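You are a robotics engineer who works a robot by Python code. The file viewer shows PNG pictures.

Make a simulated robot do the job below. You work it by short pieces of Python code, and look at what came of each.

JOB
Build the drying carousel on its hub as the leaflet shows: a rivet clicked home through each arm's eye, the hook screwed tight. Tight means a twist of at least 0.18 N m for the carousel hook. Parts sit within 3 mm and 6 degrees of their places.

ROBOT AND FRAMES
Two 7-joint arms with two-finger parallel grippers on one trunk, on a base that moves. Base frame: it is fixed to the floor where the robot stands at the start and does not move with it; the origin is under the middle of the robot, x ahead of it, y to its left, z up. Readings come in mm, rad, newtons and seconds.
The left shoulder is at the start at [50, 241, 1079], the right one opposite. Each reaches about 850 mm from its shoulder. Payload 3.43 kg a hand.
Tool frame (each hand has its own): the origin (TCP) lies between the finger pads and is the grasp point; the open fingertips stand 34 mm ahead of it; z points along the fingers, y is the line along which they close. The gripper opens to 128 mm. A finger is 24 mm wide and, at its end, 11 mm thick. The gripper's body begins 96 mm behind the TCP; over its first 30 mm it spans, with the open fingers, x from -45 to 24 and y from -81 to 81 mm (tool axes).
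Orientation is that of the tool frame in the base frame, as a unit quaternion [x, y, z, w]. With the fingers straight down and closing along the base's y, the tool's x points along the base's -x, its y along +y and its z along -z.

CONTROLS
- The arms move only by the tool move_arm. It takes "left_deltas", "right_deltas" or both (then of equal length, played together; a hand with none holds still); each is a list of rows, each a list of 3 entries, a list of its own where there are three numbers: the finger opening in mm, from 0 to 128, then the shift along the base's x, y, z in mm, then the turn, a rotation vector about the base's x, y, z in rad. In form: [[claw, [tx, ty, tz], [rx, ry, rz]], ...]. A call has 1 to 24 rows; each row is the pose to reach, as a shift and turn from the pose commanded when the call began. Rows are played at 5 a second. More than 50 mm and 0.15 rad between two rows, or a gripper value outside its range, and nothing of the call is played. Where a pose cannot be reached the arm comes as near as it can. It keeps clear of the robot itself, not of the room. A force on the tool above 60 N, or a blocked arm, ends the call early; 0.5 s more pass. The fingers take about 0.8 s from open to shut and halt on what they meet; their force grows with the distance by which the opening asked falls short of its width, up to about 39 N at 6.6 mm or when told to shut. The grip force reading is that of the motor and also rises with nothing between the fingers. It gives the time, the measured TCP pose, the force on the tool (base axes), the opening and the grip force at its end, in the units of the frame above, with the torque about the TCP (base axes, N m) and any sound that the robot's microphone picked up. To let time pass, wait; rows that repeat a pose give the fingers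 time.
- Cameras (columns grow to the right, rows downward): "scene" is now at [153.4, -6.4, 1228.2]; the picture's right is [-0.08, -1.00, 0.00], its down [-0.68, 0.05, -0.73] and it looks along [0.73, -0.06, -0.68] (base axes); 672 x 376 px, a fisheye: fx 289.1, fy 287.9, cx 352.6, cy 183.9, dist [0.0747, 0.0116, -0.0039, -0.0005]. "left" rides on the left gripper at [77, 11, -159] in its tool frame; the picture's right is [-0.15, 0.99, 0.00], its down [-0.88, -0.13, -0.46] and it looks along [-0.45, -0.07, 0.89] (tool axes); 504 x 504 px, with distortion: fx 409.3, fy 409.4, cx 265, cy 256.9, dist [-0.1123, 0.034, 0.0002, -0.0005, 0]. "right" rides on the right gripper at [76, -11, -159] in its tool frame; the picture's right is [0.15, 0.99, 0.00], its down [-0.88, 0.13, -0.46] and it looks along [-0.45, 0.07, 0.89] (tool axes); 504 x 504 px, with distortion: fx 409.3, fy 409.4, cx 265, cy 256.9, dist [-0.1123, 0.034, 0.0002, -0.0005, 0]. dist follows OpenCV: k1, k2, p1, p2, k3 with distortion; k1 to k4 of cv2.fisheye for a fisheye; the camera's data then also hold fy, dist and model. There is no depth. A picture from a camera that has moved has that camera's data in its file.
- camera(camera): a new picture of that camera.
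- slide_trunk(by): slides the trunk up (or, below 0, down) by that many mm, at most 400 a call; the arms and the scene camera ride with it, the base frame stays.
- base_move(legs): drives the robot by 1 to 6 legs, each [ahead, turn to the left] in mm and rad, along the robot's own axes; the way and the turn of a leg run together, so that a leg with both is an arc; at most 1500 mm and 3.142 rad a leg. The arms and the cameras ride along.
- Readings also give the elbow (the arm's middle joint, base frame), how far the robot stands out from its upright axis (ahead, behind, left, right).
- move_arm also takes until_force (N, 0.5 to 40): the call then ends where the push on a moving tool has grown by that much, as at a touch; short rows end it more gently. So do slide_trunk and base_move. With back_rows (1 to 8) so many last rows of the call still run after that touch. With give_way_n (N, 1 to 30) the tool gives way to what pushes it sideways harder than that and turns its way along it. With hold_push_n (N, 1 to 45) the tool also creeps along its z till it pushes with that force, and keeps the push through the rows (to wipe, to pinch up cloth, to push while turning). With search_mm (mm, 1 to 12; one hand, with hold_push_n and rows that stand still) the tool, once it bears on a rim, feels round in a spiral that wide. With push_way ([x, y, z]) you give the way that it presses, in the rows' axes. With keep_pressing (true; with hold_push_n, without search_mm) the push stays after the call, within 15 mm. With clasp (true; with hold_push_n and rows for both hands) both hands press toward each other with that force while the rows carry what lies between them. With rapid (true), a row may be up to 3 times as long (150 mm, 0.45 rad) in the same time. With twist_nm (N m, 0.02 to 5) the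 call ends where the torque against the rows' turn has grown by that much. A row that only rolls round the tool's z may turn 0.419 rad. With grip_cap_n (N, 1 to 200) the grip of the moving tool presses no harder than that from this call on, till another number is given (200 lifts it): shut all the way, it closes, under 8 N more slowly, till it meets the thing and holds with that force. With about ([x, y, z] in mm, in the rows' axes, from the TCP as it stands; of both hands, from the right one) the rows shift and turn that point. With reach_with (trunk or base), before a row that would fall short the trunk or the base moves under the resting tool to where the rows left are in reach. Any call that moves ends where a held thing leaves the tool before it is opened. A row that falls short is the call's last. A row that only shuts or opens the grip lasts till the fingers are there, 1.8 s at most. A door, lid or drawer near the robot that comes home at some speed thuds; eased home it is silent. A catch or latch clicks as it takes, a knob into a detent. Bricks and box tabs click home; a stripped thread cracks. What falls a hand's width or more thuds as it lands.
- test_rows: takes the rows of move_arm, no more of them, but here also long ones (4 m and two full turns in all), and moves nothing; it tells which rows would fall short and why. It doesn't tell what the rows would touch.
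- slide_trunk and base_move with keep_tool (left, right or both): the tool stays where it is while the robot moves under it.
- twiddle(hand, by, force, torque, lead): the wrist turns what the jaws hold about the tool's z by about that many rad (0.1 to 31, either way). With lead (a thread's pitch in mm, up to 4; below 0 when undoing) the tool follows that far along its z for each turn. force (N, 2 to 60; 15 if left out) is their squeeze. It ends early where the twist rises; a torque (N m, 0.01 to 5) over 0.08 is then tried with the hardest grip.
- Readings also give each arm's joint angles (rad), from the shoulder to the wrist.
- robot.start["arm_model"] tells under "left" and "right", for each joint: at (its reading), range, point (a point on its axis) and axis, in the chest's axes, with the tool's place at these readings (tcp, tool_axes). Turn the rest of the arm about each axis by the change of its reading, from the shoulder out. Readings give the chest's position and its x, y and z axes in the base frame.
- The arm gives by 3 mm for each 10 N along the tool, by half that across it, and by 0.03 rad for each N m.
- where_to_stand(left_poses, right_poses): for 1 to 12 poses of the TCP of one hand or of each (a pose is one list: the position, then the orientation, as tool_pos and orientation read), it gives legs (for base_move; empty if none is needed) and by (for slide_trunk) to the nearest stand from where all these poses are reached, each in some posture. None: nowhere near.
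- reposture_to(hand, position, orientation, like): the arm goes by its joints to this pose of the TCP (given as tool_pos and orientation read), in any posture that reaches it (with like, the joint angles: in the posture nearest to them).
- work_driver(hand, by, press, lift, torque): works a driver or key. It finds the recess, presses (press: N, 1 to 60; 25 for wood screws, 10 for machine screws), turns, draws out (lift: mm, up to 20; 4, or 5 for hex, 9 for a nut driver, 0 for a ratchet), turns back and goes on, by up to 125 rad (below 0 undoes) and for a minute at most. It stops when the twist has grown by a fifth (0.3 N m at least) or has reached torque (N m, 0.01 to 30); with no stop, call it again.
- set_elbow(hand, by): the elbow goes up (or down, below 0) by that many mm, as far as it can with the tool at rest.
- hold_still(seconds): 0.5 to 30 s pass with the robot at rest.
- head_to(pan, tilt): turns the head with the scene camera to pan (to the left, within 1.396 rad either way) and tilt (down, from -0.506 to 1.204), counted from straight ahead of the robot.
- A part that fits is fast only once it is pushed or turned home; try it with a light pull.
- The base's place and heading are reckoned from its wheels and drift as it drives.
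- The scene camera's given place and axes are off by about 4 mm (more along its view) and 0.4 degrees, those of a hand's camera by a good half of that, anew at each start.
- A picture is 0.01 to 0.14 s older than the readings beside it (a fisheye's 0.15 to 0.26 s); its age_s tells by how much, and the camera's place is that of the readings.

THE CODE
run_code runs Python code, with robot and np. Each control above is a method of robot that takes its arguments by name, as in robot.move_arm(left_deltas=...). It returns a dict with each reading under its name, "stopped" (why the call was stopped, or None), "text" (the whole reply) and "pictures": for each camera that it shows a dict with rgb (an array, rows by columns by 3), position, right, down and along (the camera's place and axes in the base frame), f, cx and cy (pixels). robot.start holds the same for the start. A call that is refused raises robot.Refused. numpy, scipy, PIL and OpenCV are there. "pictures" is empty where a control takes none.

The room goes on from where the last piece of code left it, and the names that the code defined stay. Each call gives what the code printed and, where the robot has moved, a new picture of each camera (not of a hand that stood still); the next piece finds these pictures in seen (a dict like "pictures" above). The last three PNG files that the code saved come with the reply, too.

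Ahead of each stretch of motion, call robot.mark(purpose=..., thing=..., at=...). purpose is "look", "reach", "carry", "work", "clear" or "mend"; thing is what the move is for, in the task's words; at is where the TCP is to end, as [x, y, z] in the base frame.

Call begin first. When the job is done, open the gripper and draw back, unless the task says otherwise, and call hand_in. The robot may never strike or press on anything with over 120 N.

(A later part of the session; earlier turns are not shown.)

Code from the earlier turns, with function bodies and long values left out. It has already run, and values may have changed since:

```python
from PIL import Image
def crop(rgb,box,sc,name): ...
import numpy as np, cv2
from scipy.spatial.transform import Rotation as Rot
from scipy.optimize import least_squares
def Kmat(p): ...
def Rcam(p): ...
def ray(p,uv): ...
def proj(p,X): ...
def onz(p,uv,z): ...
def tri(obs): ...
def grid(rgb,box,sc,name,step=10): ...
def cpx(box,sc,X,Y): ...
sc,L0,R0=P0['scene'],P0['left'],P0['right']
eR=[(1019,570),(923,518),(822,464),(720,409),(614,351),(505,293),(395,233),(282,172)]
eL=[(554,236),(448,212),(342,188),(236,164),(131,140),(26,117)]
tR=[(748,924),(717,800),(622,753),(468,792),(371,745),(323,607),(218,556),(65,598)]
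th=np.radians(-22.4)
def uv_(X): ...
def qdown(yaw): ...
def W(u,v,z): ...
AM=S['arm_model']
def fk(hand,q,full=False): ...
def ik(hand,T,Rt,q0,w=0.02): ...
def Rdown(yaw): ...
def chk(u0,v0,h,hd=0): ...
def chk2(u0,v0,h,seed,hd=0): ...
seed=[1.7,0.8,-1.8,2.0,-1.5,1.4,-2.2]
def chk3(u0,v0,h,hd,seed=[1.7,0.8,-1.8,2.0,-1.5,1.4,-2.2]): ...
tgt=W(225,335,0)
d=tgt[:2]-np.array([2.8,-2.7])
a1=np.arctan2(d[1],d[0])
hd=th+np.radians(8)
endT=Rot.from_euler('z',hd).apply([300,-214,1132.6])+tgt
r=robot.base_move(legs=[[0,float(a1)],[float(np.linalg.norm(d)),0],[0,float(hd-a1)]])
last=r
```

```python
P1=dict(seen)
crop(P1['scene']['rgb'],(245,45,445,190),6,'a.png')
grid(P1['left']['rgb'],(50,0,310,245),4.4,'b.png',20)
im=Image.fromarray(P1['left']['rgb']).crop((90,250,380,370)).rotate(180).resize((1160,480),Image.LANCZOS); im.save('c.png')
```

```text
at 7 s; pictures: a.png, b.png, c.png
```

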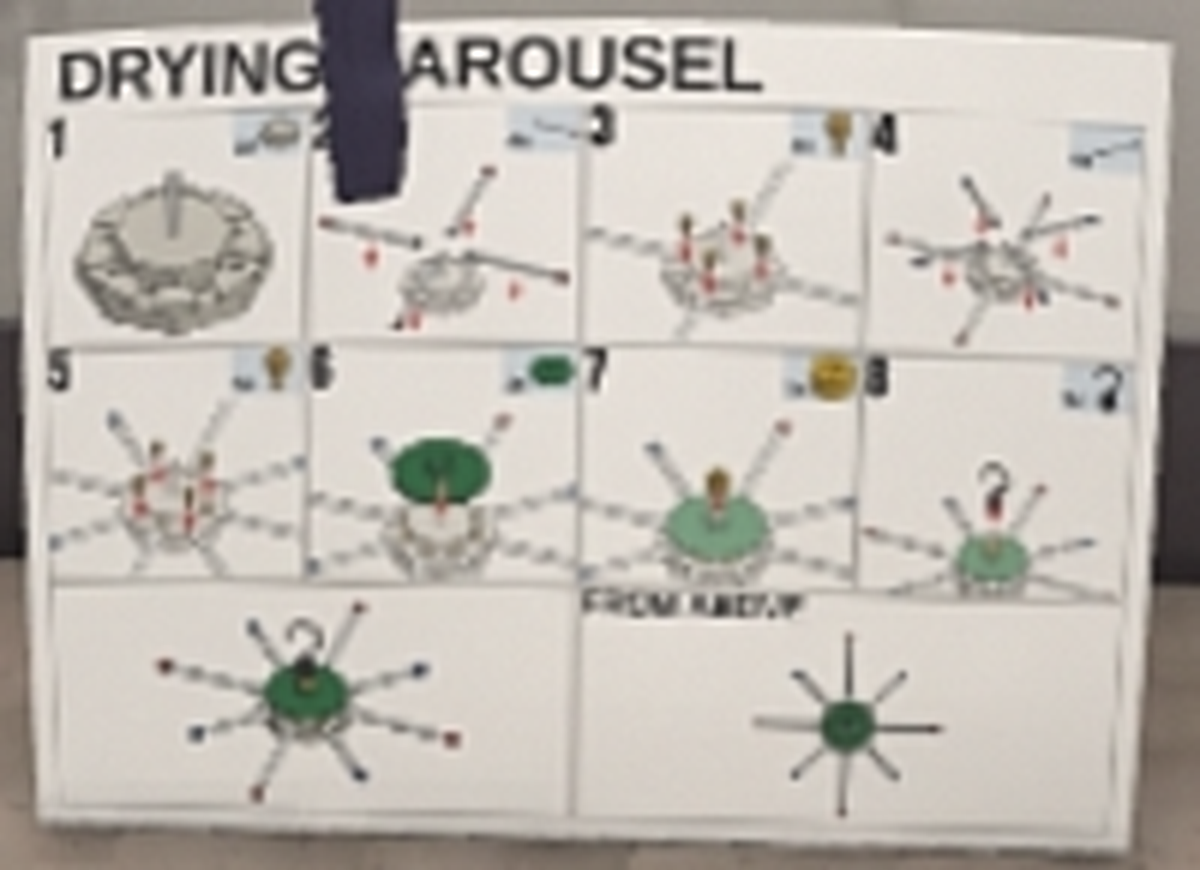

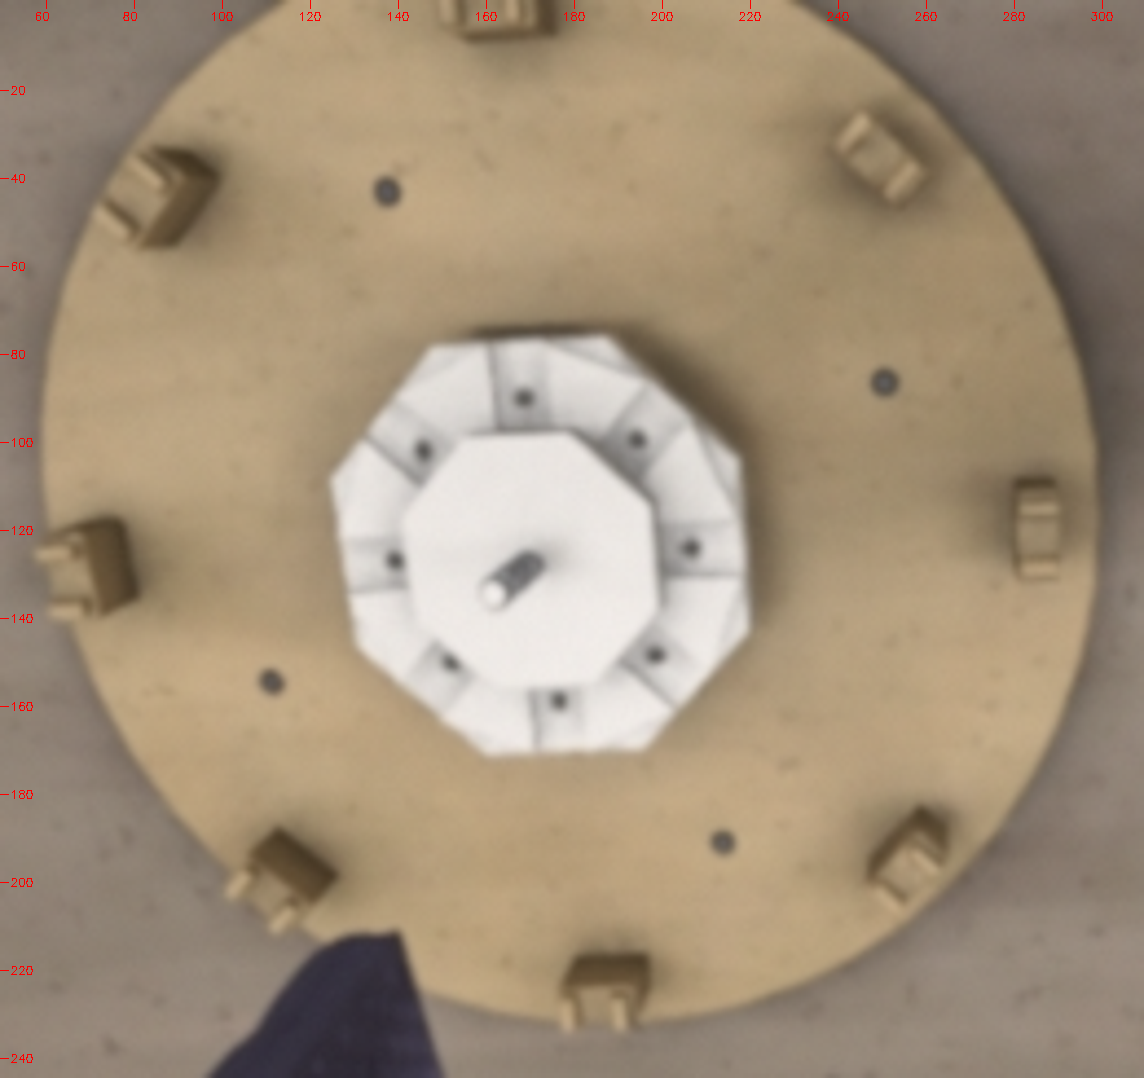

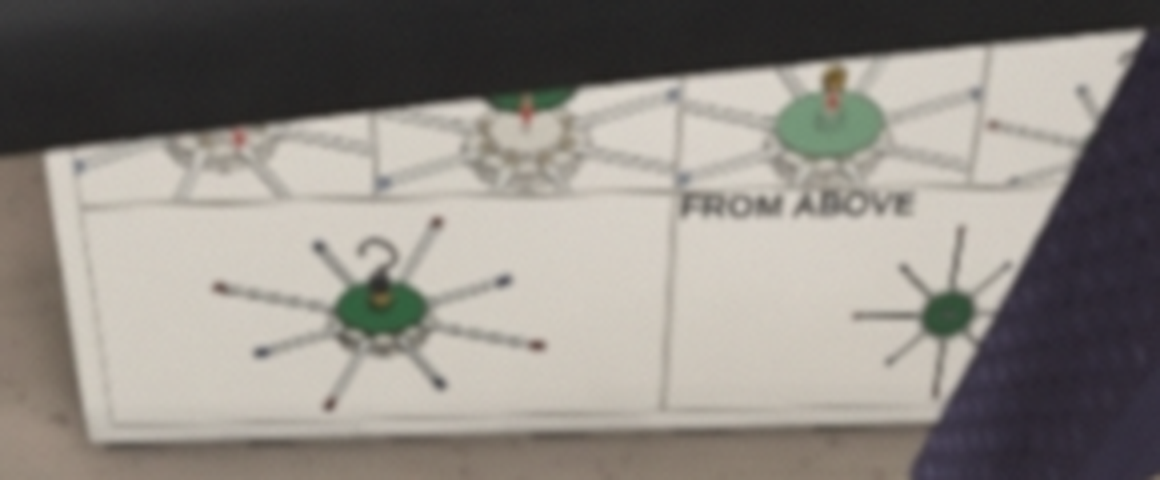

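```python
grid(P1['right']['rgb'],(280,100,504,335),4.6,'a.png',20)
grid(P1['right']['rgb'],(0,0,250,280),4,'b.png',20)
grid(P1['scene']['rgb'],(255,185,445,355),6,'c.png',10)
```

```text
at 7 s; pictures: a.png, b.png, c.png
```

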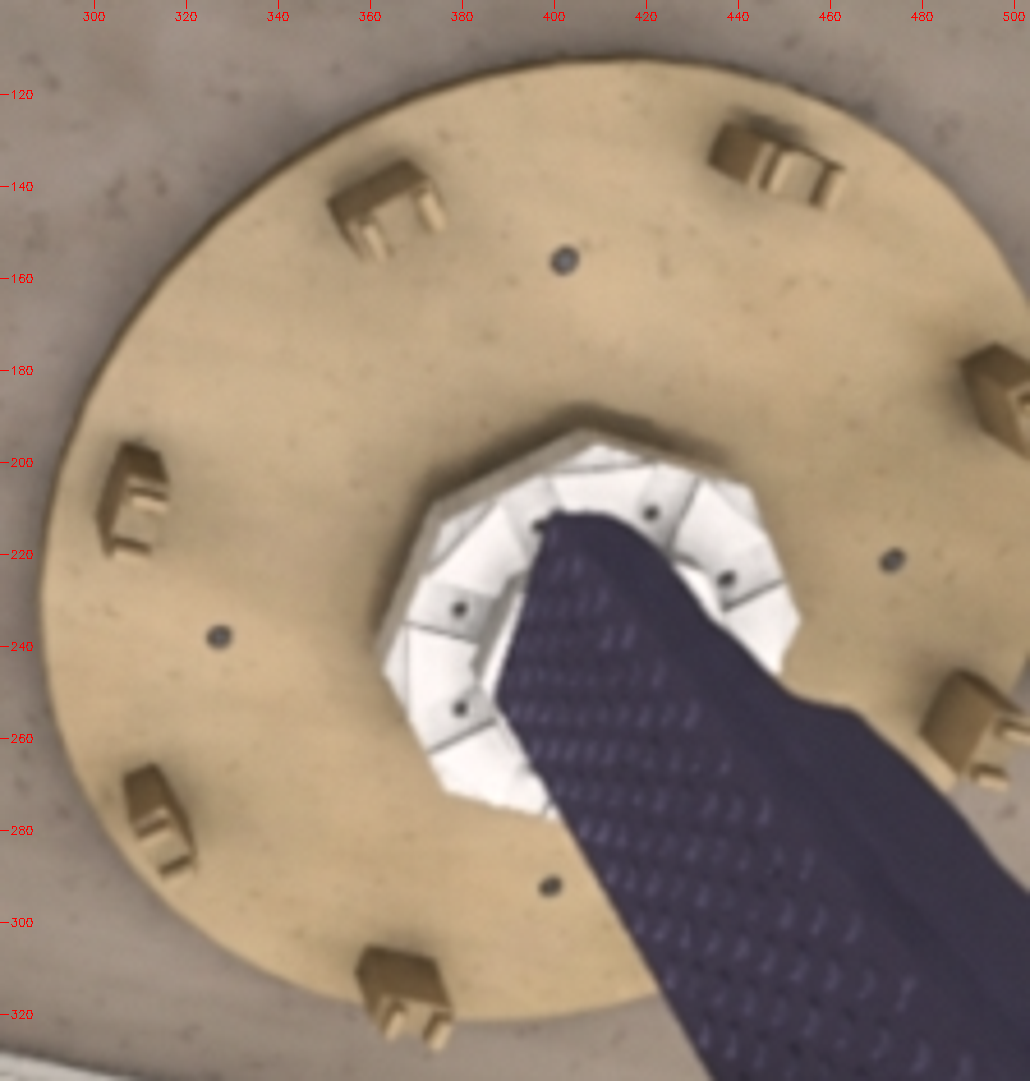

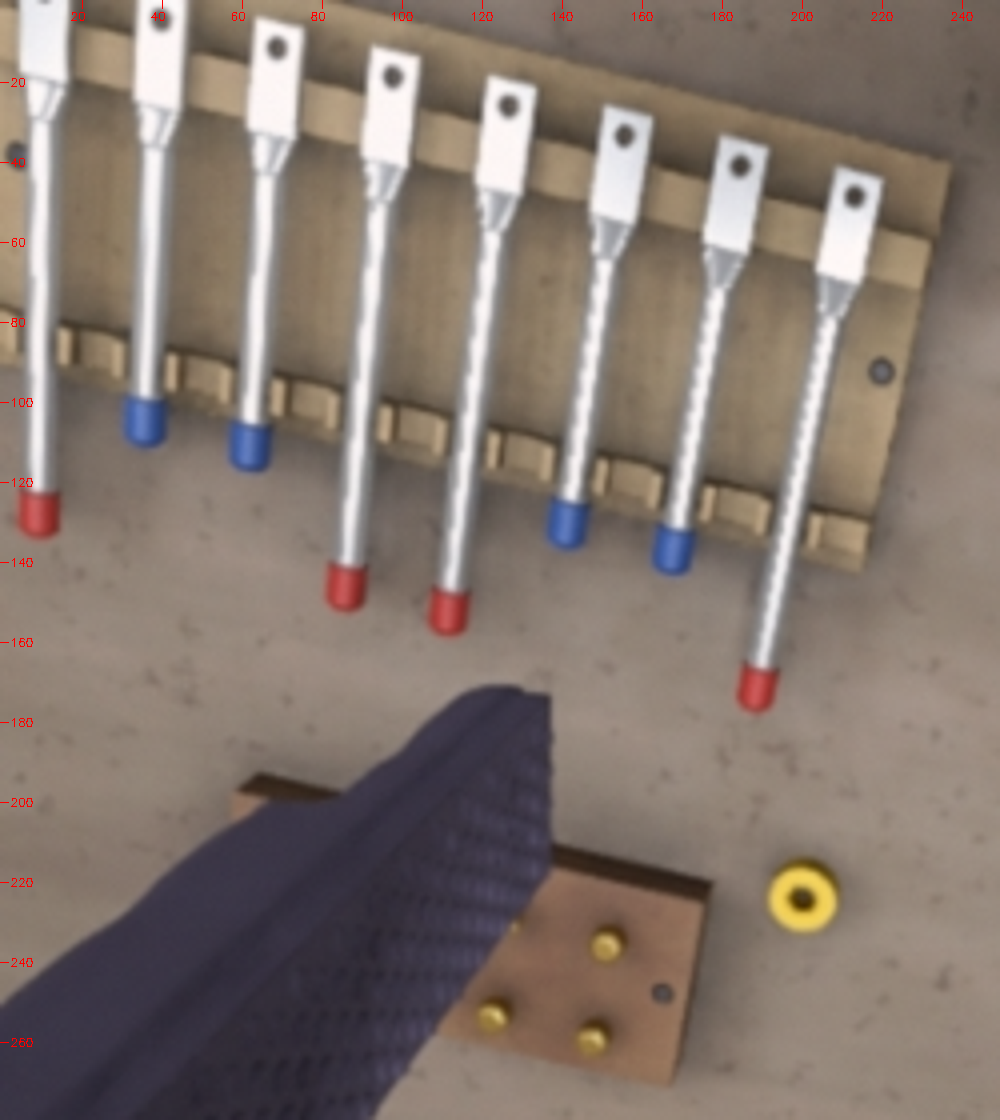

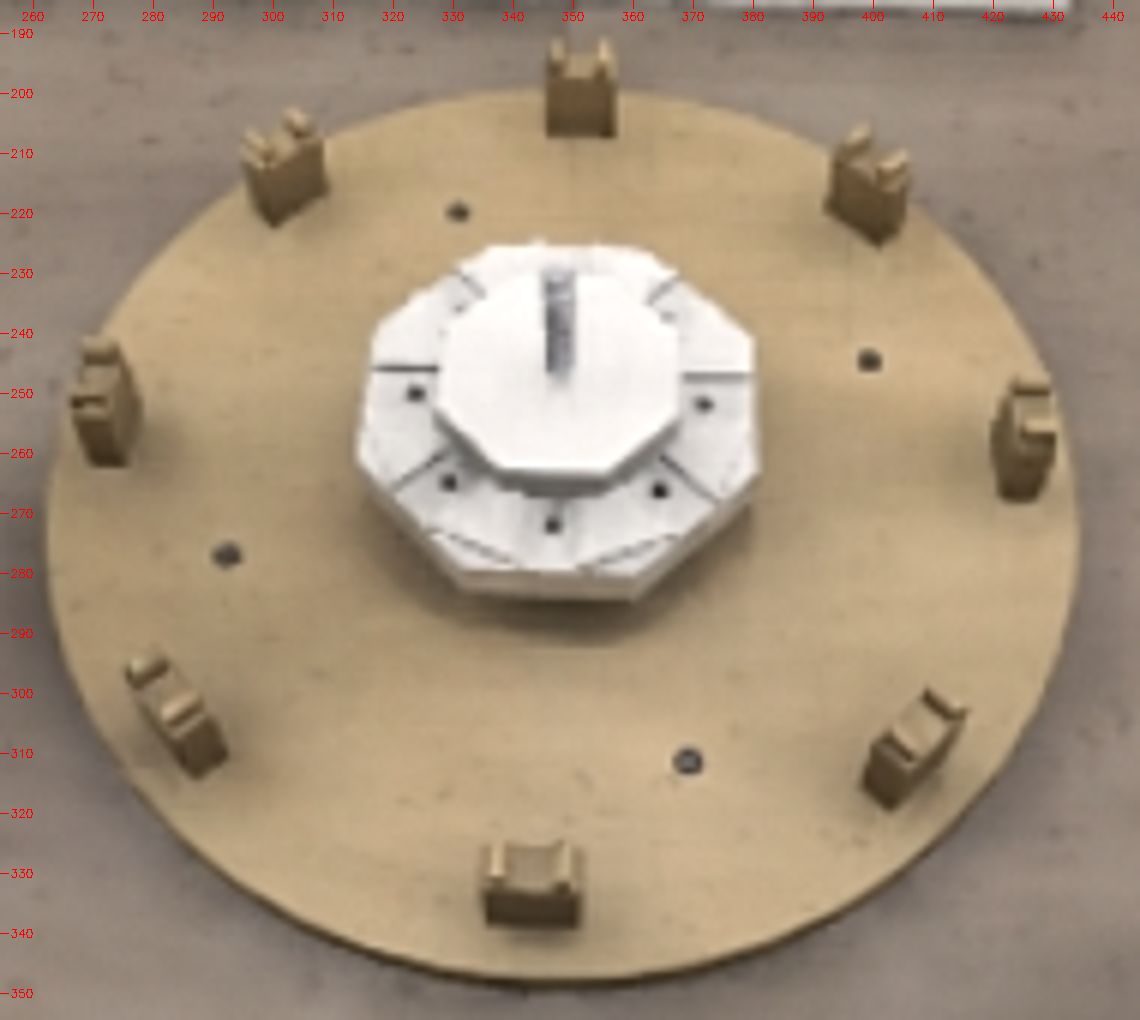

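```python
def blob(p,uv,r=3.5,dark=True,ch=None):
    g=np.asarray(p['rgb']).astype(float); g=g.mean(2) if ch is None else ch(g)
    uv=np.array(uv,float)
    for it in range(4):
        x0,y0=np.round(uv).astype(int); n=int(r+3)
        ys,xs=np.mgrid[max(0,y0-n):min(g.shape[0],y0+n+1),max(0,x0-n):min(g.shape[1],x0+n+1)]
        pa=g[ys,xs]*(1 if dark else -1); d=np.hypot(xs-uv[0],ys-uv[1])
        ring=pa[(d>r)&(d<r+1.5)]; bg=np.median(ring); lo=pa[d<=r].min()
        w=np.clip(bg-0.25*(bg-lo)-pa,0,None)*(d<=r)
        if w.sum()<=0: break
        uv=np.array([(w*xs).sum(),(w*ys).sum()])/w.sum()
    return uv
s1,L1,R1=P1['scene'],P1['left'],P1['right']
# observations: name -> list of (cam, pic, uv)
OB={}
def add(nm,cam,p,uv): OB.setdefault(nm,[]).append((cam,p,np.array(uv,float)))
for k,xy in {180:(524,398),135:(637,440),90:(691,548),45:(655,655),0:(559,700),315:(450,662),270:(394,560),225:(423,451)}.items(): add('h%d'%k,'left',L1,blob(L1,cpx((50,0),4.4,*xy),2.8))
for k,xy in {315:(460,708),270:(459,609),180:(651,513),135:(727,579)}.items(): add('h%d'%k,'right',R1,blob(R1,cpx((280,100),4.6,*xy),2.8))
for k,xy in {90:(415,393),135:(449,482),180:(553,524),225:(659,490),270:(704,404)}.items(): add('h%d'%k,'scene',s1,blob(s1,cpx((255,185),6,*xy),2.2))
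for nm,l,r_,s_ in [('sA',(387,191),(565,260),(688,761)),('sB',(884,382),(892,560),(227,555)),('sC',(722,842),None,(458,212)),('sD',(271,682),(219,636),(869,360))]:
    add(nm,'left',L1,blob(L1,cpx((50,0),4.4,*l),4.5)); add(nm,'scene',s1,blob(s1,cpx((255,185),6,*s_),3.2))
    if r_: add(nm,'right',R1,blob(R1,cpx((280,100),4.6,*r_),4.5))
add('sC','right',R1,blob(R1,cpx((280,100),4.6,550,886),4))
add('stud','left',L1,cpx((50,0),4.4,494,594)); add('stud','scene',s1,cpx((255,185),6,559,268))
for k,v in OB.items():
    if len(v)>1:
        X,res=tri([(p,uv) for c,p,uv in v]); print(k,X,uv_(X),res)
grid(s1['rgb'],(470,195,645,360),6,'a.png',10)
grid(s1['rgb'],(165,190,255,300),8,'b.png',10)
grid(L1['rgb'],(350,30,450,230),5,'c.png',10)
```

```text
h180 [706.36 120.03 827.22] [607.33 380.14 827.22] [array([-2.9,  1. ]), array([0.1, 2.6]), array([-1.6,  2.6])]
h135 [727.8  141.52 827.52] [618.96 408.18 827.52] [array([-2.7,  0.9]), array([-0.1,  2.3]), array([-1.6,  2.3])]
h90 [758.72 141.82 829.86] [647.43 420.25 829.86] [array([-2.5,  1.7]), array([-1.9,  1. ])]
h315 [758.32  69.53 821.13] [674.6  353.26 821.13] [array([ 0. , -0.3]), array([-0.1,  0.2])]
h270 [727.76  68.44 826.76] [646.77 340.6  826.76] [array([-2.5,  1.1]), array([0.3, 2.1]), array([-1.2,  2.3])]
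h225 [707.26  90.74 830.55] [619.32 353.41 830.55] [array([-2.5,  1.6]), array([-1.9,  1.1])]
sA [643.99 105.32 795.28] [555.26 342.78 795.28] [array([-2.6,  1.1]), array([-1.2,  2.9]), array([0.2, 2.9])]
sB [743.09 204.   796.09] [609.28 471.78 796.09] [array([-2.8,  0.8]), array([-1.8,  2.4]), array([-0.2,  2.6])]
sC [841.58 104.81 795.89] [738.14 417.6  795.89] [array([-2.2,  0.8]), array([-1.2,  1.8]), array([0.1, 1.8])]
sD [742.72   5.93 794.87] [684.42 288.52 794.87] [array([-2.2,  1.1]), array([-0.9,  2.1]), array([0.4, 2. ])]
stud [743.47 105.7  888.42] [647.09 381.04 888.42] [array([-3.4,  2.1]), array([-2.5,  1.4])]
at 7 s; pictures: a.png, b.png, c.png
```

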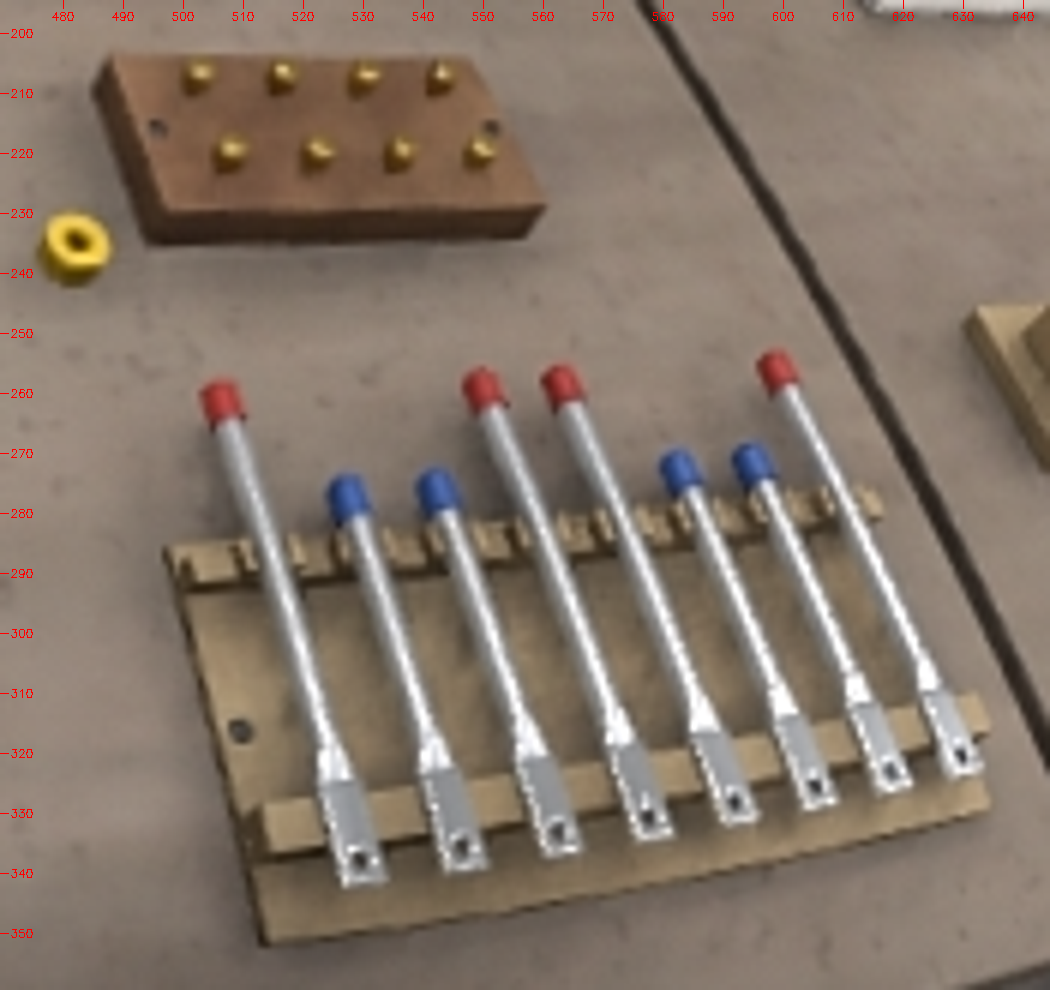

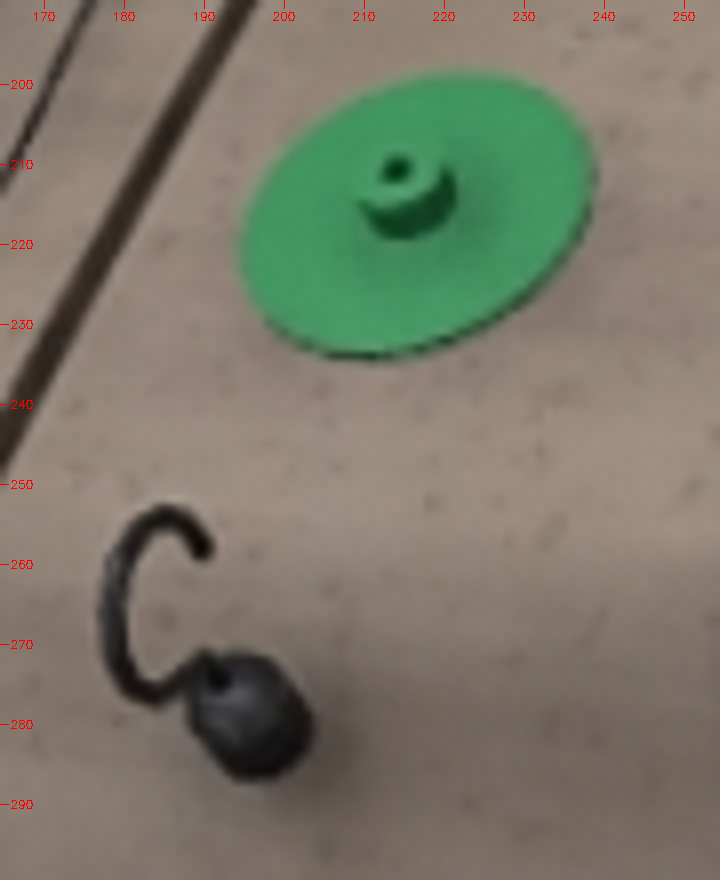

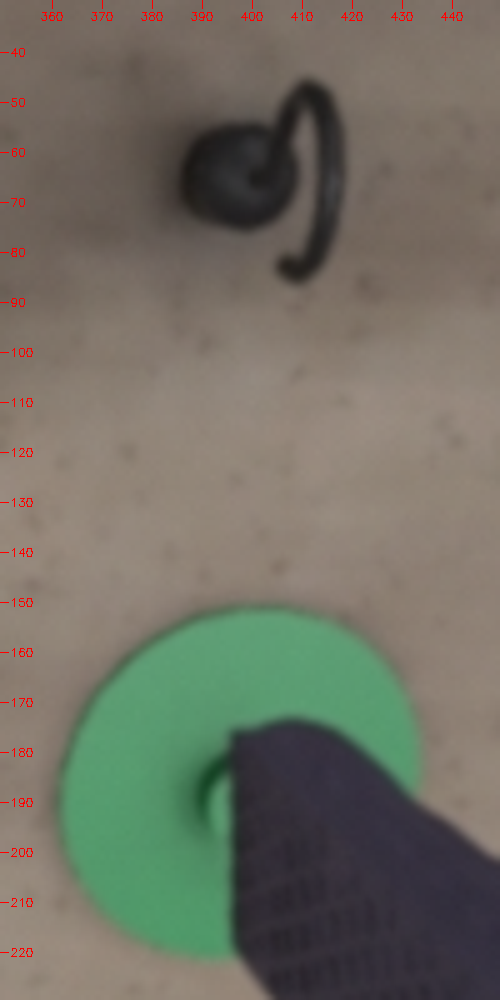

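```python
eR1=[(855,196),(739,165),(624,135),(508,105),(392,76),(276,48),(161,20)]
eS1=[(360,861),(461,847),(558,832),(648,817),(734,802),(815,787),(890,771),(962,755)]
tR1=[(757,688),(673,551),(568,525),(448,612),(346,588),(250,447),(145,422),(39,514)]
tS1=[(222,402),(348,498),(437,491),(484,389),(563,386),(681,471),(753,464),(777,372)]
for i in range(8):
    if i<7: add('e%d'%i,'right',R1,blob(R1,cpx((0,0),4,*eR1[i]),4))
    add('e%d'%i,'scene',s1,blob(s1,cpx((470,195),6,*eS1[i]),2.2))
    add('e%d'%i,'right',R0,blob(R0,cpx((120,160),5,*eR[i]),3))
    if i<6: add('e%d'%i,'left',L0,blob(L0,cpx((0,140),4.5,*eL[i]),3))
    add('t%d'%i,'right',R1,cpx((0,0),4,*tR1[i])); add('t%d'%i,'scene',s1,cpx((470,195),6,*tS1[i])); add('t%d'%i,'right',R0,cpx((120,160),5,*tR[i]))
for nm,s_,l in [('sA',(732,533),(511,234)),('sB',(523,389),(863,472)),('sD',(986,364),(232,546))]:
    add(nm,'scene',sc,blob(sc,cpx((170,90),6,*s_),2.5)); add(nm,'left',L0,blob(L0,cpx((190,220),5,*l),3.5))
for k,xy in {270:(425,547),225:(489,481),180:(591,468),135:(672,517)}.items(): add('h%d'%k,'left',L0,blob(L0,cpx((190,220),5,*xy),2.4))
add('rs1','right',R1,blob(R1,cpx((0,0),4,881,371),4.5));add('rs1','scene',s1,blob(s1,cpx((470,195),6,241,731),3));add('rs1','right',R0,blob(R0,cpx((120,160),5,968,683),3.8))
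add('bs1','right',R1,blob(R1,cpx((0,0),4,662,993),3.8));add('bs1','scene',s1,blob(s1,cpx((470,195),6,158,128),2.5))
add('wash','right',R1,cpx((0,0),4,803,899));add('wash','scene',s1,cpx((470,195),6,77,240));add('wash','left',L0,cpx((0,140),4.5,585,807))
add('r0','right',R1,cpx((0,0),4,606,944));add('r0','scene',s1,cpx((470,195),6,232,150))
add('r4','right',R1,cpx((0,0),4,591,1041));add('r4','scene',s1,cpx((470,195),6,201,73))
add('r5','right',R1,cpx((0,0),4,491,1018));add('r5','scene',s1,cpx((470,195),6,284,73))
CAL={c:np.zeros(6) for c in ('scene','left','right')}
def cor(p,cam,e=None,extra=None):
    e=CAL[cam] if e is None else e
    R=Rcam(p); q=dict(p); pos=np.array(p['position'])+R@e[:3]; R=R@Rot.from_rotvec(e[3:]).as_matrix()
    if extra is not None:
        pos=pos+extra[:3]; R=Rot.from_rotvec(extra[3:]).as_matrix()@R
    q['position']=pos; q['right'],q['down'],q['along']=R.T; return q
def fproj(p,R,pos,X):
    Xc=(X-pos)@R; x=Xc[:,0]/Xc[:,2]; y=Xc[:,1]/Xc[:,2]; k=p['dist']; r2=x*x+y*y
    if p['model']=='fisheye':
        r=np.sqrt(r2); t=np.arctan(r); s=t*(1+k[0]*t**2+k[1]*t**4+k[2]*t**6+k[3]*t**8)/r; xd=x*s; yd=y*s
    else:
        s=1+k[0]*r2+k[1]*r2**2+k[4]*r2**3; xd=x*s+2*k[2]*x*y+k[3]*(r2+2*x*x); yd=y*s+k[2]*(r2+2*y*y)+2*k[3]*x*y
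    return np.c_[p['f']*xd+p['cx'],p['fy']*yd+p['cy']]
HUB=np.array([743,105,827,40.,th]); PT={}; PRI=[]
def hubpt(k,H=None,r=None,z=None):
    H=HUB if H is None else H; a=H[4]+np.radians(k); r=H[3] if r is None else r
    return np.array([H[0]+r*np.cos(a),H[1]+r*np.sin(a),H[2] if z is None else z])
def BA(verbose=True):
    global HUB,PERR
    pics=[];
    names=[k for k,v in OB.items() if (k[0]=='h' and k[1:].isdigit()) or len(v)>1]
    free=[k for k in names if not (k[0]=='h' and k[1:].isdigit())]
    per={}
    for k in names:
        for c,p,uv in OB[k]:
            if id(p) not in per: per[id(p)]=(c,p,[],[],Rcam(p))
            per[id(p)][2].append(k); per[id(p)][3].append(uv)
    pl=list(per.values()); old={id(sc),id(L0),id(R0)}; cams=['scene','left','right']
    x0=np.r_[np.concatenate([CAL[c] for c in cams]),HUB,np.zeros(3),np.zeros(6*len(pl)),np.concatenate([PT[k] if k in PT else tri([(p,uv) for c,p,uv in OB[k]])[0] for k in free])]
    o=26+6*len(pl)
    def f(x,det=False):
        H=x[18:23]; b=x[23:26]; pts={k:x[o+3*i:o+3*i+3] for i,k in enumerate(free)}
        for k in range(0,360,45): pts['h%d'%k]=hubpt(k,H)
        res=[x[0:3]/3.5,x[3:6]/0.006,x[6:9]/2,x[9:12]/0.0035,x[12:15]/2,x[15:18]/0.0035,b/[15,15,0.03]]; dd=[]
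        for j,(c,p,ks,uvs,R) in enumerate(pl):
            e=x[cams.index(c)*6:][:6]; n=x[26+6*j:32+6*j]
            pos=p['position']+R@e[:3]+n[:3]; Rr=Rot.from_rotvec(n[3:]).as_matrix()@R@Rot.from_rotvec(e[3:]).as_matrix()
            if id(p) in old:
                Rz=Rot.from_euler('z',b[2]).as_matrix(); pos=Rz@pos+[b[0],b[1],0]; Rr=Rz@Rr
            d=fproj(p,Rr,pos,np.array([pts[k] for k in ks]))-np.array(uvs)
            sg=np.array([1.0 if k[0] in 'tr' and k[1]!='s' or k in('stud','wash') else 0.3 for k in ks])
            res+= [(d/sg[:,None]).ravel(),n[:3]/0.4,n[3:]/0.001]; dd.append((c,ks,d))
        ez=np.array([pts['e%d'%i][2] for i in range(8)]); res.append((ez-ez.mean())/0.1)
        sz=np.array([pts[k][2] for k in ('sA','sB','sC','sD')]); res.append((sz-sz.mean())/0.1)
        for fn in PRI: res.append(np.atleast_1d(fn(pts,x)))
        return (pts,dd) if det else np.concatenate(res)
    r=least_squares(f,x0,x_scale='jac',loss='soft_l1',f_scale=2.0,max_nfev=25)
    x=r.x; pts,dd=f(x,True); HUB=x[18:23].copy(); PT.update({k:v.copy() for k,v in pts.items()})
    for i,c in enumerate(cams): CAL[c]=x[6*i:6*i+6].copy()
    PERR={id(pl[j][1]):x[26+6*j:32+6*j] for j in range(len(pl))}
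    sd=np.sqrt(np.diag(np.linalg.pinv(r.jac.T@r.jac)))
    if verbose:
        for i,c in enumerate(cams): print(c,CAL[c][:3],np.degrees(CAL[c][3:]),'sd',sd[6*i:6*i+3],np.degrees(sd[6*i+3:6*i+6]))
        print('hub',HUB[:4],np.degrees(HUB[4]),'sd',sd[18:22],'odo',x[23:26])
        for j,(c,ks,d) in enumerate(dd): print(c,len(ks),'rms %.2f'%np.sqrt((d**2).mean()),'worst',ks[np.abs(d).max(1).argmax()],round(np.abs(d).max(),2),'perr',x[26+6*j:29+6*j],1e3*x[29+6*j:32+6*j])
def hf(X):
    d=np.array(X)-[HUB[0],HUB[1],0]; c,s=np.cos(HUB[4]),np.sin(HUB[4]); return np.array([c*d[0]+s*d[1],-s*d[0]+c*d[1],d[2]])
def hw(a,b,z):
    c,s=np.cos(HUB[4]),np.sin(HUB[4]); return np.array([HUB[0]+c*a-s*b,HUB[1]+s*a+c*b,z])
BA()
for k in PT: print(k,PT[k],hf(PT[k]))
```

```text
scene [-1.83  2.87 -5.06] [-0.07 -0.11 -0.08] sd [1.82 2.19 1.8 ] [0.17 0.15 0.13]
left [-0.91  1.1  -1.1 ] [-0.09 -0.07 -0.15] sd [1.92 1.7  1.58] [0.14 0.14 0.14]
right [0.07 0.32 2.43] [-0.09 -0.06  0.14] sd [1.86 1.63 1.64] [0.13 0.13 0.14]
hub [744.07 104.66 823.14  39.88] -22.544009663890776 sd [2.14 1.69 4.37 0.36] odo [1.69 3.62 0.  ]
left 13 rms 0.15 worst stud 0.42 perr [ 0.01  0.05 -0.08] [ 0.4  -0.01  0.1 ]
right 29 rms 0.14 worst t0 0.39 perr [ 0.13 -0.02  0.08] [-0.26 -0.69 -0.15]
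scene 32 rms 0.17 worst stud 0.64 perr [-0.14 -0.03 -0.1 ] [-0.14  0.68 -0.22]
left 14 rms 0.08 worst h270 0.2 perr [ 0.02 -0.09  0.14] [-0.6  -0.19  0.03]
scene 3 rms 0.09 worst sA 0.15 perr [0.07 0.1  0.11] [ 0.32 -0.57  0.29]
right 17 rms 0.22 worst t7 0.47 perr [-0.08 -0.01 -0.15] [ 0.09  0.59 -0.06]
sA [644.06 104.98 790.94] [-92.49 -38.05 790.94]
sB [744.38 204.83 790.94] [-38.12  92.63 790.94]
sC [844.06 104.43 790.95] [ 92.44  38.13 790.95]
sD [743.79   4.7  790.94] [ 38.07 -92.43 790.94]
stud [744.15 105.22 882.38] [ -0.14   0.55 882.38]
e0 [ 495.23 -103.93  801.13] [-149.85 -288.05  801.13]
t0 [ 628.12 -158.89  800.33] [  -6.05 -287.87  800.33]
e1 [ 483.02 -133.4   801.13] [-149.83 -319.95  801.13]
t1 [ 583.46 -175.03  800.51] [ -41.1  -319.89  800.51]
e2 [ 470.78 -163.08  801.12] [-149.75 -352.06  801.12]
t2 [ 571.38 -204.62  800.2 ] [ -40.91 -351.85  800.2 ]
e3 [ 458.57 -192.67  801.12] [-149.68 -384.06  801.12]
t3 [ 591.23 -247.65  800.83] [  -6.08 -383.99  800.83]
e4 [ 446.27 -222.29  801.12] [-149.69 -416.14  801.12]
t4 [ 579.13 -277.09  800.51] [  -5.97 -415.82  800.51]
e5 [ 434.01 -251.89  801.12] [-149.67 -448.18  801.12]
t5 [ 534.36 -293.24  800.9 ] [ -41.13 -447.9   800.9 ]
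e6 [ 421.67 -281.49  801.12] [-149.71 -480.25  801.12]
t6 [ 522.26 -322.97  800.67] [ -40.9  -479.99  800.67]
e7 [ 409.44 -310.95  801.12] [-149.72 -512.15  801.12]
t7 [ 542.31 -365.87  800.44] [  -5.94 -511.93  800.44]
rs1 [ 542.8  -106.41  784.98] [-104.96 -272.11  784.98]
bs1 [ 726.27 -212.65  799.36] [ 105.22 -299.88  799.36]
wash [ 702.74 -160.88  789.7 ] [  63.64 -261.09  789.7 ]
r0 [ 702.87 -224.16  807.32] [  88.02 -319.49  807.32]
r4 [ 736.95 -238.68  806.64] [ 125.06 -319.84  806.64]
r5 [ 724.38 -270.6   806.15] [ 125.69 -354.13  806.15]
h0 [780.9   89.37 823.14] [ 39.88  -0.   823.14]
h45 [780.92 119.89 823.14] [ 28.2   28.2  823.14]
h90 [759.36 141.49 823.14] [ -0.    39.88 823.14]
h135 [728.84 141.51 823.14] [-28.2   28.2  823.14]
h180 [707.24 119.95 823.14] [-39.88   0.   823.14]
h225 [707.22  89.43 823.14] [-28.2  -28.2  823.14]
h270 [728.78  67.83 823.14] [  0.   -39.88 823.14]
h315 [759.3   67.81 823.14] [ 28.2  -28.2  823.14]
at 7 s; pictures: none, as the robot has not moved
```

```python
def chest(r):
    Rc=np.array(r['chest axes']).T; u,s,vt=np.linalg.svd(Rc); return np.array(r['chest position']),u@vt
def ikw(hand,T,Rt,q0,r=None):
    c,Rc=chest(r or last); return ik(hand,Rc.T@(np.array(T)-c),Rc.T@Rt,np.array(q0,float))
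def fkw(hand,q,r=None):
    c,Rc=chest(r or last); T,Rt,pts,_=fk(hand,q,True); return Rc@T+c,Rc@Rt,pts@Rc.T+c
print(last['chest axes'])
YAW=HUB[4]
G=58.
Th=hw(-149.85+G,-288.05,930)
qh,e,er=ikw('right',Th,Rdown(YAW),[1.7,1.4,-1.75,2.4,-1.56,1.5,-1.95]); print(qh,e,er)
q0=np.array(last['right_joint angles'])
for s in np.linspace(0,1,11):
    T,Rt,pts=fkw('right',q0+(qh-q0)*s); print(round(s,1),hf(T),Rt[:,2],hf(pts[3]))
print(hf(last['chest position']),np.degrees(last['robot x, y, heading'][2]-YAW))
for k in (0,45,90,135,180,225,270,315):
    for dq in (0,2*np.pi):
        y=np.radians(k)-dq; q=np.array([1.65,0.3,-1.65,1.7,-1.5,1.5,np.clip(-1.7-y,-3,3)])
        if abs(-1.7-y)>3.6: continue
        qq,e,er=ikw('right',hubpt(k,r=40+G,z=850),Rdown(YAW+y),q); print(k,round(np.degrees(y)),qq,round(e,1),round(er,3))
for i in range(8):
    qq,e,er=ikw('right',hw(-149.8+G,-288-32*i,826),Rdown(YAW),qh); print(i,qq,round(e,1),round(er,3))
```

```text
[[0.9622, -0.2722, -0.0001], [0.2722, 0.9622, -0.0001], [0.0001, 0.0001, 1.0]]
[ 1.92  1.36 -1.57  2.39 -1.27  1.74 -1.96] 0.00037607790057661735 3.789963674095058e-06
0.0 [ -87.84 -213.06 1134.17] [ 0.  0. -1.] [-269.35 -447.99 1321.75]
0.1 [ -84.1  -275.65 1131.66] [ 0.06 -0.   -1.  ] [-311.15 -481.33 1301.58]
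0.2 [ -89.06 -326.44 1116.91] [ 0.1   0.02 -0.99] [-343.36 -510.76 1270.32]
0.3 [ -96.21 -360.49 1091.07] [ 0.13  0.07 -0.99] [-363.23 -535.31 1231.77]
0.4 [-101.01 -376.03 1058.61] [ 0.14  0.14 -0.98] [-369.38 -554.27 1190.48]
0.5 [-101.94 -374.45 1025.09] [ 0.14  0.19 -0.97] [-361.97 -567.28 1151.29]
0.6 [ -99.91 -359.8   994.98] [ 0.12  0.23 -0.96] [-342.74 -574.33 1118.72]
0.7 [ -96.93 -337.83  970.6 ] [ 0.09  0.24 -0.97] [-314.78 -575.74 1096.45]
0.8 [ -94.61 -314.86  952.18] [ 0.05  0.21 -0.98] [-282.15 -572.16 1086.91]
0.9 [ -93.23 -296.75  938.86] [ 0.02  0.12 -0.99] [-249.38 -564.39 1091.02]
1.0 [ -91.85 -288.05  930.  ] [ 0.  0. -1.] [-220.98 -553.37 1108.21]
[-414.07  -32.71 1078.7 ] 6.787670297793135
0 0 [ 1.64  0.21 -1.65  1.3  -1.49  1.53 -1.93] 0.0 0.0
45 45 [ 1.63  0.01 -1.64  1.2  -1.49  1.53 -2.63] 0.0 0.0
90 90 [ 1.65 -0.01 -1.64  1.49 -1.57  1.49 -3.  ] 3.3 0.13
90 -270 [ 1.95 -0.11 -2.01  1.38 -1.08  1.21  3.  ] 0.0 0.0
135 -225 [ 1.66  0.06 -1.64  1.72 -1.49  1.5   2.56] 0.0 0.0
180 -180 [ 1.68  0.26 -1.64  2.02 -1.5   1.49  1.87] 0.0 0.0
225 -135 [ 1.68  0.52 -1.65  2.13 -1.51  1.5   0.94] 0.0 0.0
270 -90 [ 1.67  0.6  -1.66  1.95 -1.51  1.51 -0.11] 0.0 0.0
315 -45 [ 1.65  0.45 -1.66  1.61 -1.5   1.52 -1.08] 0.0 0.0
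0 [ 1.69  1.39 -1.77  2.45 -1.62  1.5  -1.97] 0.0 0.0
1 [ 1.7   1.51 -1.78  2.43 -1.62  1.52 -2.1 ] 0.0 0.0
2 [ 1.72  1.62 -1.78  2.4  -1.62  1.53 -2.24] 0.0 0.0
3 [ 1.72  1.71 -1.78  2.35 -1.63  1.54 -2.38] 0.0 0.0
4 [ 1.73  1.79 -1.77  2.3  -1.63  1.56 -2.51] 0.0 0.0
5 [ 1.73  1.85 -1.76  2.23 -1.63  1.57 -2.64] 0.0 0.0
6 [ 1.73  1.89 -1.75  2.15 -1.63  1.57 -2.76] 0.0 0.0
7 [ 1.73  1.92 -1.74  2.07 -1.63  1.58 -2.87] 0.0 0.0
at 7 s; pictures: none, as the robot has not moved
```

```python
CMD={}
def meas(h,r=None):
    r=r or last; return np.array(r[h+'_tool_pos'],float),Rot.from_quat(r[h+'_orientation'])
def sync(h,r=None):
    T,R=meas(h,r); CMD[h]=[T,R,CMD[h][2] if h in CMD else 128.]
def yawof(R):
    x=R.as_matrix()[:,0]; return np.arctan2(-x[1],-x[0])
def RD(yaw): return Rot.from_matrix(Rdown(yaw))
def wrap(a): return (a+np.pi)%(2*np.pi)-np.pi
def ease(s): return 0.5*s+0.5*(0.5-0.5*np.cos(np.pi*s))
def curve(pts,blend=25):
    pts=[np.array(p,float) for p in pts]; out=[pts[0]]
    for i in range(1,len(pts)-1):
        a,b,c=pts[i-1:i+2]; l1=np.linalg.norm(b-a); l2=np.linalg.norm(c-b)
        if l1<1e-6 or l2<1e-6: continue
        p=b+(a-b)/l1*min(blend,l1/2); q=b+(c-b)/l2*min(blend,l2/2)
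        for t in np.linspace(0,1,9): out.append((1-t)**2*p+2*t*(1-t)*b+t*t*q)
    out.append(pts[-1]); out=np.array(out)
    s=np.r_[0,np.cumsum(np.linalg.norm(np.diff(out,axis=0),axis=1))]
    return (lambda u: np.array([np.interp(u*s[-1],s,out[:,k]) for k in range(3)])),s[-1]
def plan(h,pts,R=None,dyaw=None,grip=None,n=None,v=34,blend=25,gspan=(0,1),rspan=(0,1)):
    """absolute poses [(grip,T,R)] along a rounded path from the commanded pose"""
    T0,R0_,g0=CMD[h]; f,Ln=curve([T0]+list(pts),blend)
    g1=g0 if grip is None else grip
    if R is None: R=R0_
    if dyaw is None: dyaw=0.; rv=(R*R0_.inv()).as_rotvec()
    else:
        dyaw=dyaw+wrap(yawof(R)-yawof(R0_)-dyaw)
        rv=(Rot.from_euler('z',-dyaw)*R*R0_.inv()).as_rotvec()
    ang=abs(dyaw)+np.linalg.norm(rv)
    if n is None: n=int(max(1,np.ceil(Ln/v),np.ceil(ang/0.14/(rspan[1]-rspan[0])-1e-9)))
    out=[]
    for i in range(1,n+1):
        s=i/n; sr=np.clip((s-rspan[0])/(rspan[1]-rspan[0]),0,1); sg=np.clip((s-gspan[0])/(gspan[1]-gspan[0]),0,1)
        out.append((g0+(g1-g0)*sg,f(ease(s)),Rot.from_euler('z',dyaw*sr)*Rot.from_rotvec(rv*sr)*R0_))
    return out
def torows(h,ps):
    T0,R0_,g0=CMD[h]
    return [[float(g),[float(x) for x in T-T0],[float(x) for x in (R*R0_.inv()).as_rotvec()]] for g,T,R in ps]
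def show(h,r=None):
    r=r or last; T,R=meas(h,r); m=R.as_matrix()
    print(h,'hub-frame',hf(T),'yaw %.2f'%np.degrees(wrap(yawof(R)-HUB[4])),'z-axis',np.round(m[:,2]*1000,1),'err',T-CMD[h][0],'F',r[h+'_wrist_force'],'Tq',r[h+'_torque'],'w',r[h+'_grip_width'],'gf',r[h+'_gripper_force'],'q',np.round(r[h+'_joint angles'],2),'stopped:',r['stopped'])
def extra(r):
    keys=('time_s','left_','right_','trunk','robot x','stands','chest','head')
    for l in r['text'].split('\n'):
        if not l.startswith(keys): print('  >>',l)
def run(right=None,left=None,quiet=False,**kw):
    global last
    pl={k:v for k,v in (('right',right),('left',left)) if v}
    n=max(len(v) for v in pl.values())
    for k in pl: pl[k]=list(pl[k])+[pl[k][-1]]*(n-len(pl[k]))
    nc=int(np.ceil(n/24)); sz=int(np.ceil(n/nc))
    for i in range(0,n,sz):
        a={k+'_deltas':torows(k,v[i:i+sz]) for k,v in pl.items()}
        r=robot.move_arm(**a,**kw); last=r
        for k,v in pl.items():
            g,T,R=v[i:i+sz][-1]; CMD[k]=[np.array(T),R,g]
        if not quiet or r['stopped']: extra(r)
        if r['stopped']: break
    for k in pl:
        if not quiet or r['stopped']: show(k)
    return r
def mark(p,t,at): robot.mark(purpose=p,thing=t,at=[float(x) for x in at])
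sync('left'); sync('right')
Th=hw(-149.85+G,-288.05,945)
mark('reach','first long arm',hw(-149.85+G,-288.05,880))
qh,e,er=ikw('right',Th,Rdown(YAW),[1.7,1.4,-1.75,2.4,-1.56,1.5,-1.95])
last=robot.reposture_to(hand='right',position=[float(x) for x in Th],orientation=[float(x) for x in RD(YAW).as_quat()],like=[float(x) for x in qh])
CMD['right']=[Th,RD(YAW),128.]; extra(last); show('right')
pa=robot.camera(camera='right')['pictures']['right']
pr=plan('right',[hw(-149.85+G,-288.05,885)],grip=22,n=6)
pl_=plan('left',[hw(40,310,1030)],R=RD(YAW))
print(len(pl_))
r=run(right=pr,left=pl_)
```

```text
right hub-frame [ -91.79 -288.71  945.8 ] yaw -0.19 z-axis [   -0.4    -2.  -1000. ] err [-0.2  -0.64  0.8 ] F [0.4, -0.4, 0.7] Tq [-0.02, 0.01, 0.01] w 127.9 gf 0.0 q [ 1.88  1.34 -1.46  2.37 -1.23  1.8  -1.95] stopped: None
8
  >> left joints allow a turn about the tool's z of: [0.349, -5.76]
  >> right joints allow a turn about the tool's z of: [4.887, -1.047]
right hub-frame [ -92.58 -288.39  886.7 ] yaw -0.19 z-axis [   -3.1     4.7 -1000. ] err [-0.8  -0.04  1.7 ] F [-0.3, -0.5, 0.1] Tq [-0.04, -0.01, -0.01] w 22.6 gf 0.1 q [ 1.74  1.38 -1.56  2.43 -1.41  1.66 -1.97] stopped: None
left hub-frame [  39.04  312.16 1030.8 ] yaw 0.17 z-axis [   -4.7    -3.1 -1000. ] err [-0.06  2.36  0.8 ] F [0.2, 0.2, -0.2] Tq [0.0, 0.0, 0.02] w 128.1 gf 0.0 q [ 2.12  0.8  -1.8   1.45 -1.21  1.79 -2.61] stopped: None
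at 13 s; pictures: scene, right, left
```

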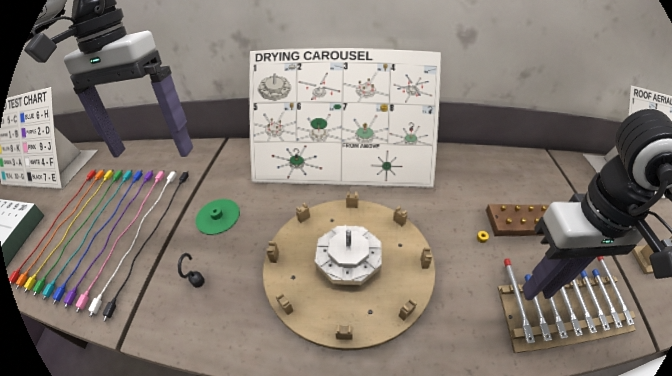

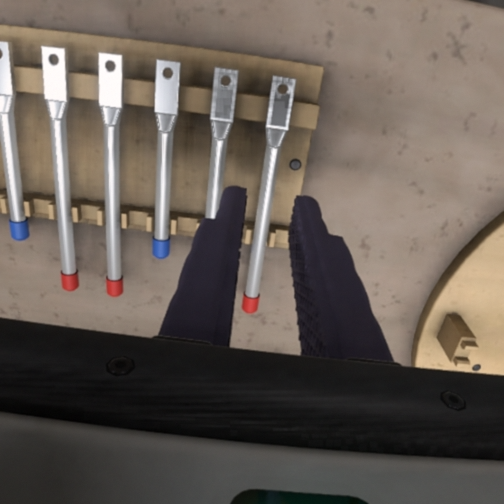

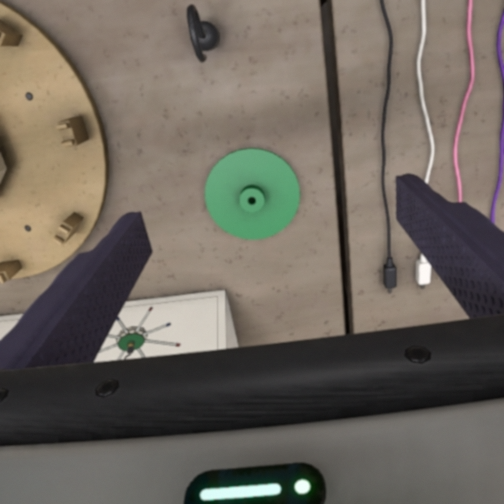

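```python
P2=dict(seen); R2=P2['right']
def auto(p,cam,names,size,tol=3.0,dark=True):
    pc=cor(p,cam); out=[]
    for k in names:
        X=PT[k]; d=(X-pc['position'])@pc['along']
        if d<20: continue
        uv=proj(pc,X); rad=size*p['f']/d/2
        if not(rad+2<uv[0]<p['rgb'].shape[1]-rad-2 and rad+2<uv[1]<p['rgb'].shape[0]-rad-2): continue
        b=blob(p,uv,rad*1.25+1,dark); e=b-uv
        if np.linalg.norm(e)<tol: add(k,cam,p,b); out.append((k,np.round(e,1)))
        else: out.append((k,'rej',np.round(e,1)))
    print(out)
auto(pa,'right',['e%d'%i for i in range(8)],5.2,4); auto(R2,'right',['e%d'%i for i in range(8)],5.2,5)
auto(pa,'right',['rs1'],7,4); auto(R2,'right',['rs1'],7,5)
auto(P2['left'],'left',['sB','sC'],7,4)
def tool_of(h,r=None):
    T,R=meas(h,r); return T,R.as_matrix()
def overlay(p,cam,lines,box,sc_,name,pts=()):
    pc=cor(p,cam) if cam else p
    im=Image.fromarray(np.asarray(p['rgb']).astype('uint8')).crop(box); a=np.array(im.resize((int(im.width*sc_),int(im.height*sc_)),Image.BICUBIC))
    def P(X): 
        uv=proj(pc,X); return ((uv-box[:2]+0.5)*sc_*16).astype(np.int32)
    for ln in lines:
        cv2.polylines(a,[P(np.array(ln))],False,(0,255,0),1,cv2.LINE_AA,4)
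    for X in pts:
        u=P(np.array(X))//16; cv2.drawMarker(a,(int(u[0]),int(u[1])),(255,0,0),cv2.MARKER_CROSS,9,1)
    Image.fromarray(a).save(name)
T,Rm=tool_of('right'); w=last['right_grip_width']/2
ln=[]
for s in (-1,1):
    ln.append([T+Rm@np.array(x) for x in [(12,s*w,-60),(12,s*w,34),(-12,s*w,34),(-12,s*(w+11),34),(12,s*(w+11),34),(12,s*w,34)]])
overlay(R2,'right',ln,(150,150,400,380),4.5,'a.png')
overlay(P2['scene'],'scene',ln,(500,190,650,340),7,'b.png')
g=(np.asarray(pa['rgb'])/255.)**0.6*255; grid(g,(0,0,504,400),2.2,'c.png',50)
```

```text
[('e0', array([1. , 0.9])), ('e1', array([0.9, 0.9])), ('e2', array([0.9, 1.1])), ('e3', array([0.7, 0.9])), ('e4', array([0.6, 0.8])), ('e5', array([0.8, 0.9]))]
[('e0', array([0.5, 0.7])), ('e1', array([0.3, 0.4])), ('e2', array([0.1, 0.2])), ('e3', array([-0.3, -0. ])), ('e4', array([-0.5, -0.2]))]
[('rs1', array([0.9, 0.2]))]
[('rs1', array([-0.1, -0.1]))]
[('sB', array([0.2, 0.4])), ('sC', array([0.1, 0.2]))]
at 13 s; pictures: a.png, b.png, c.png
```

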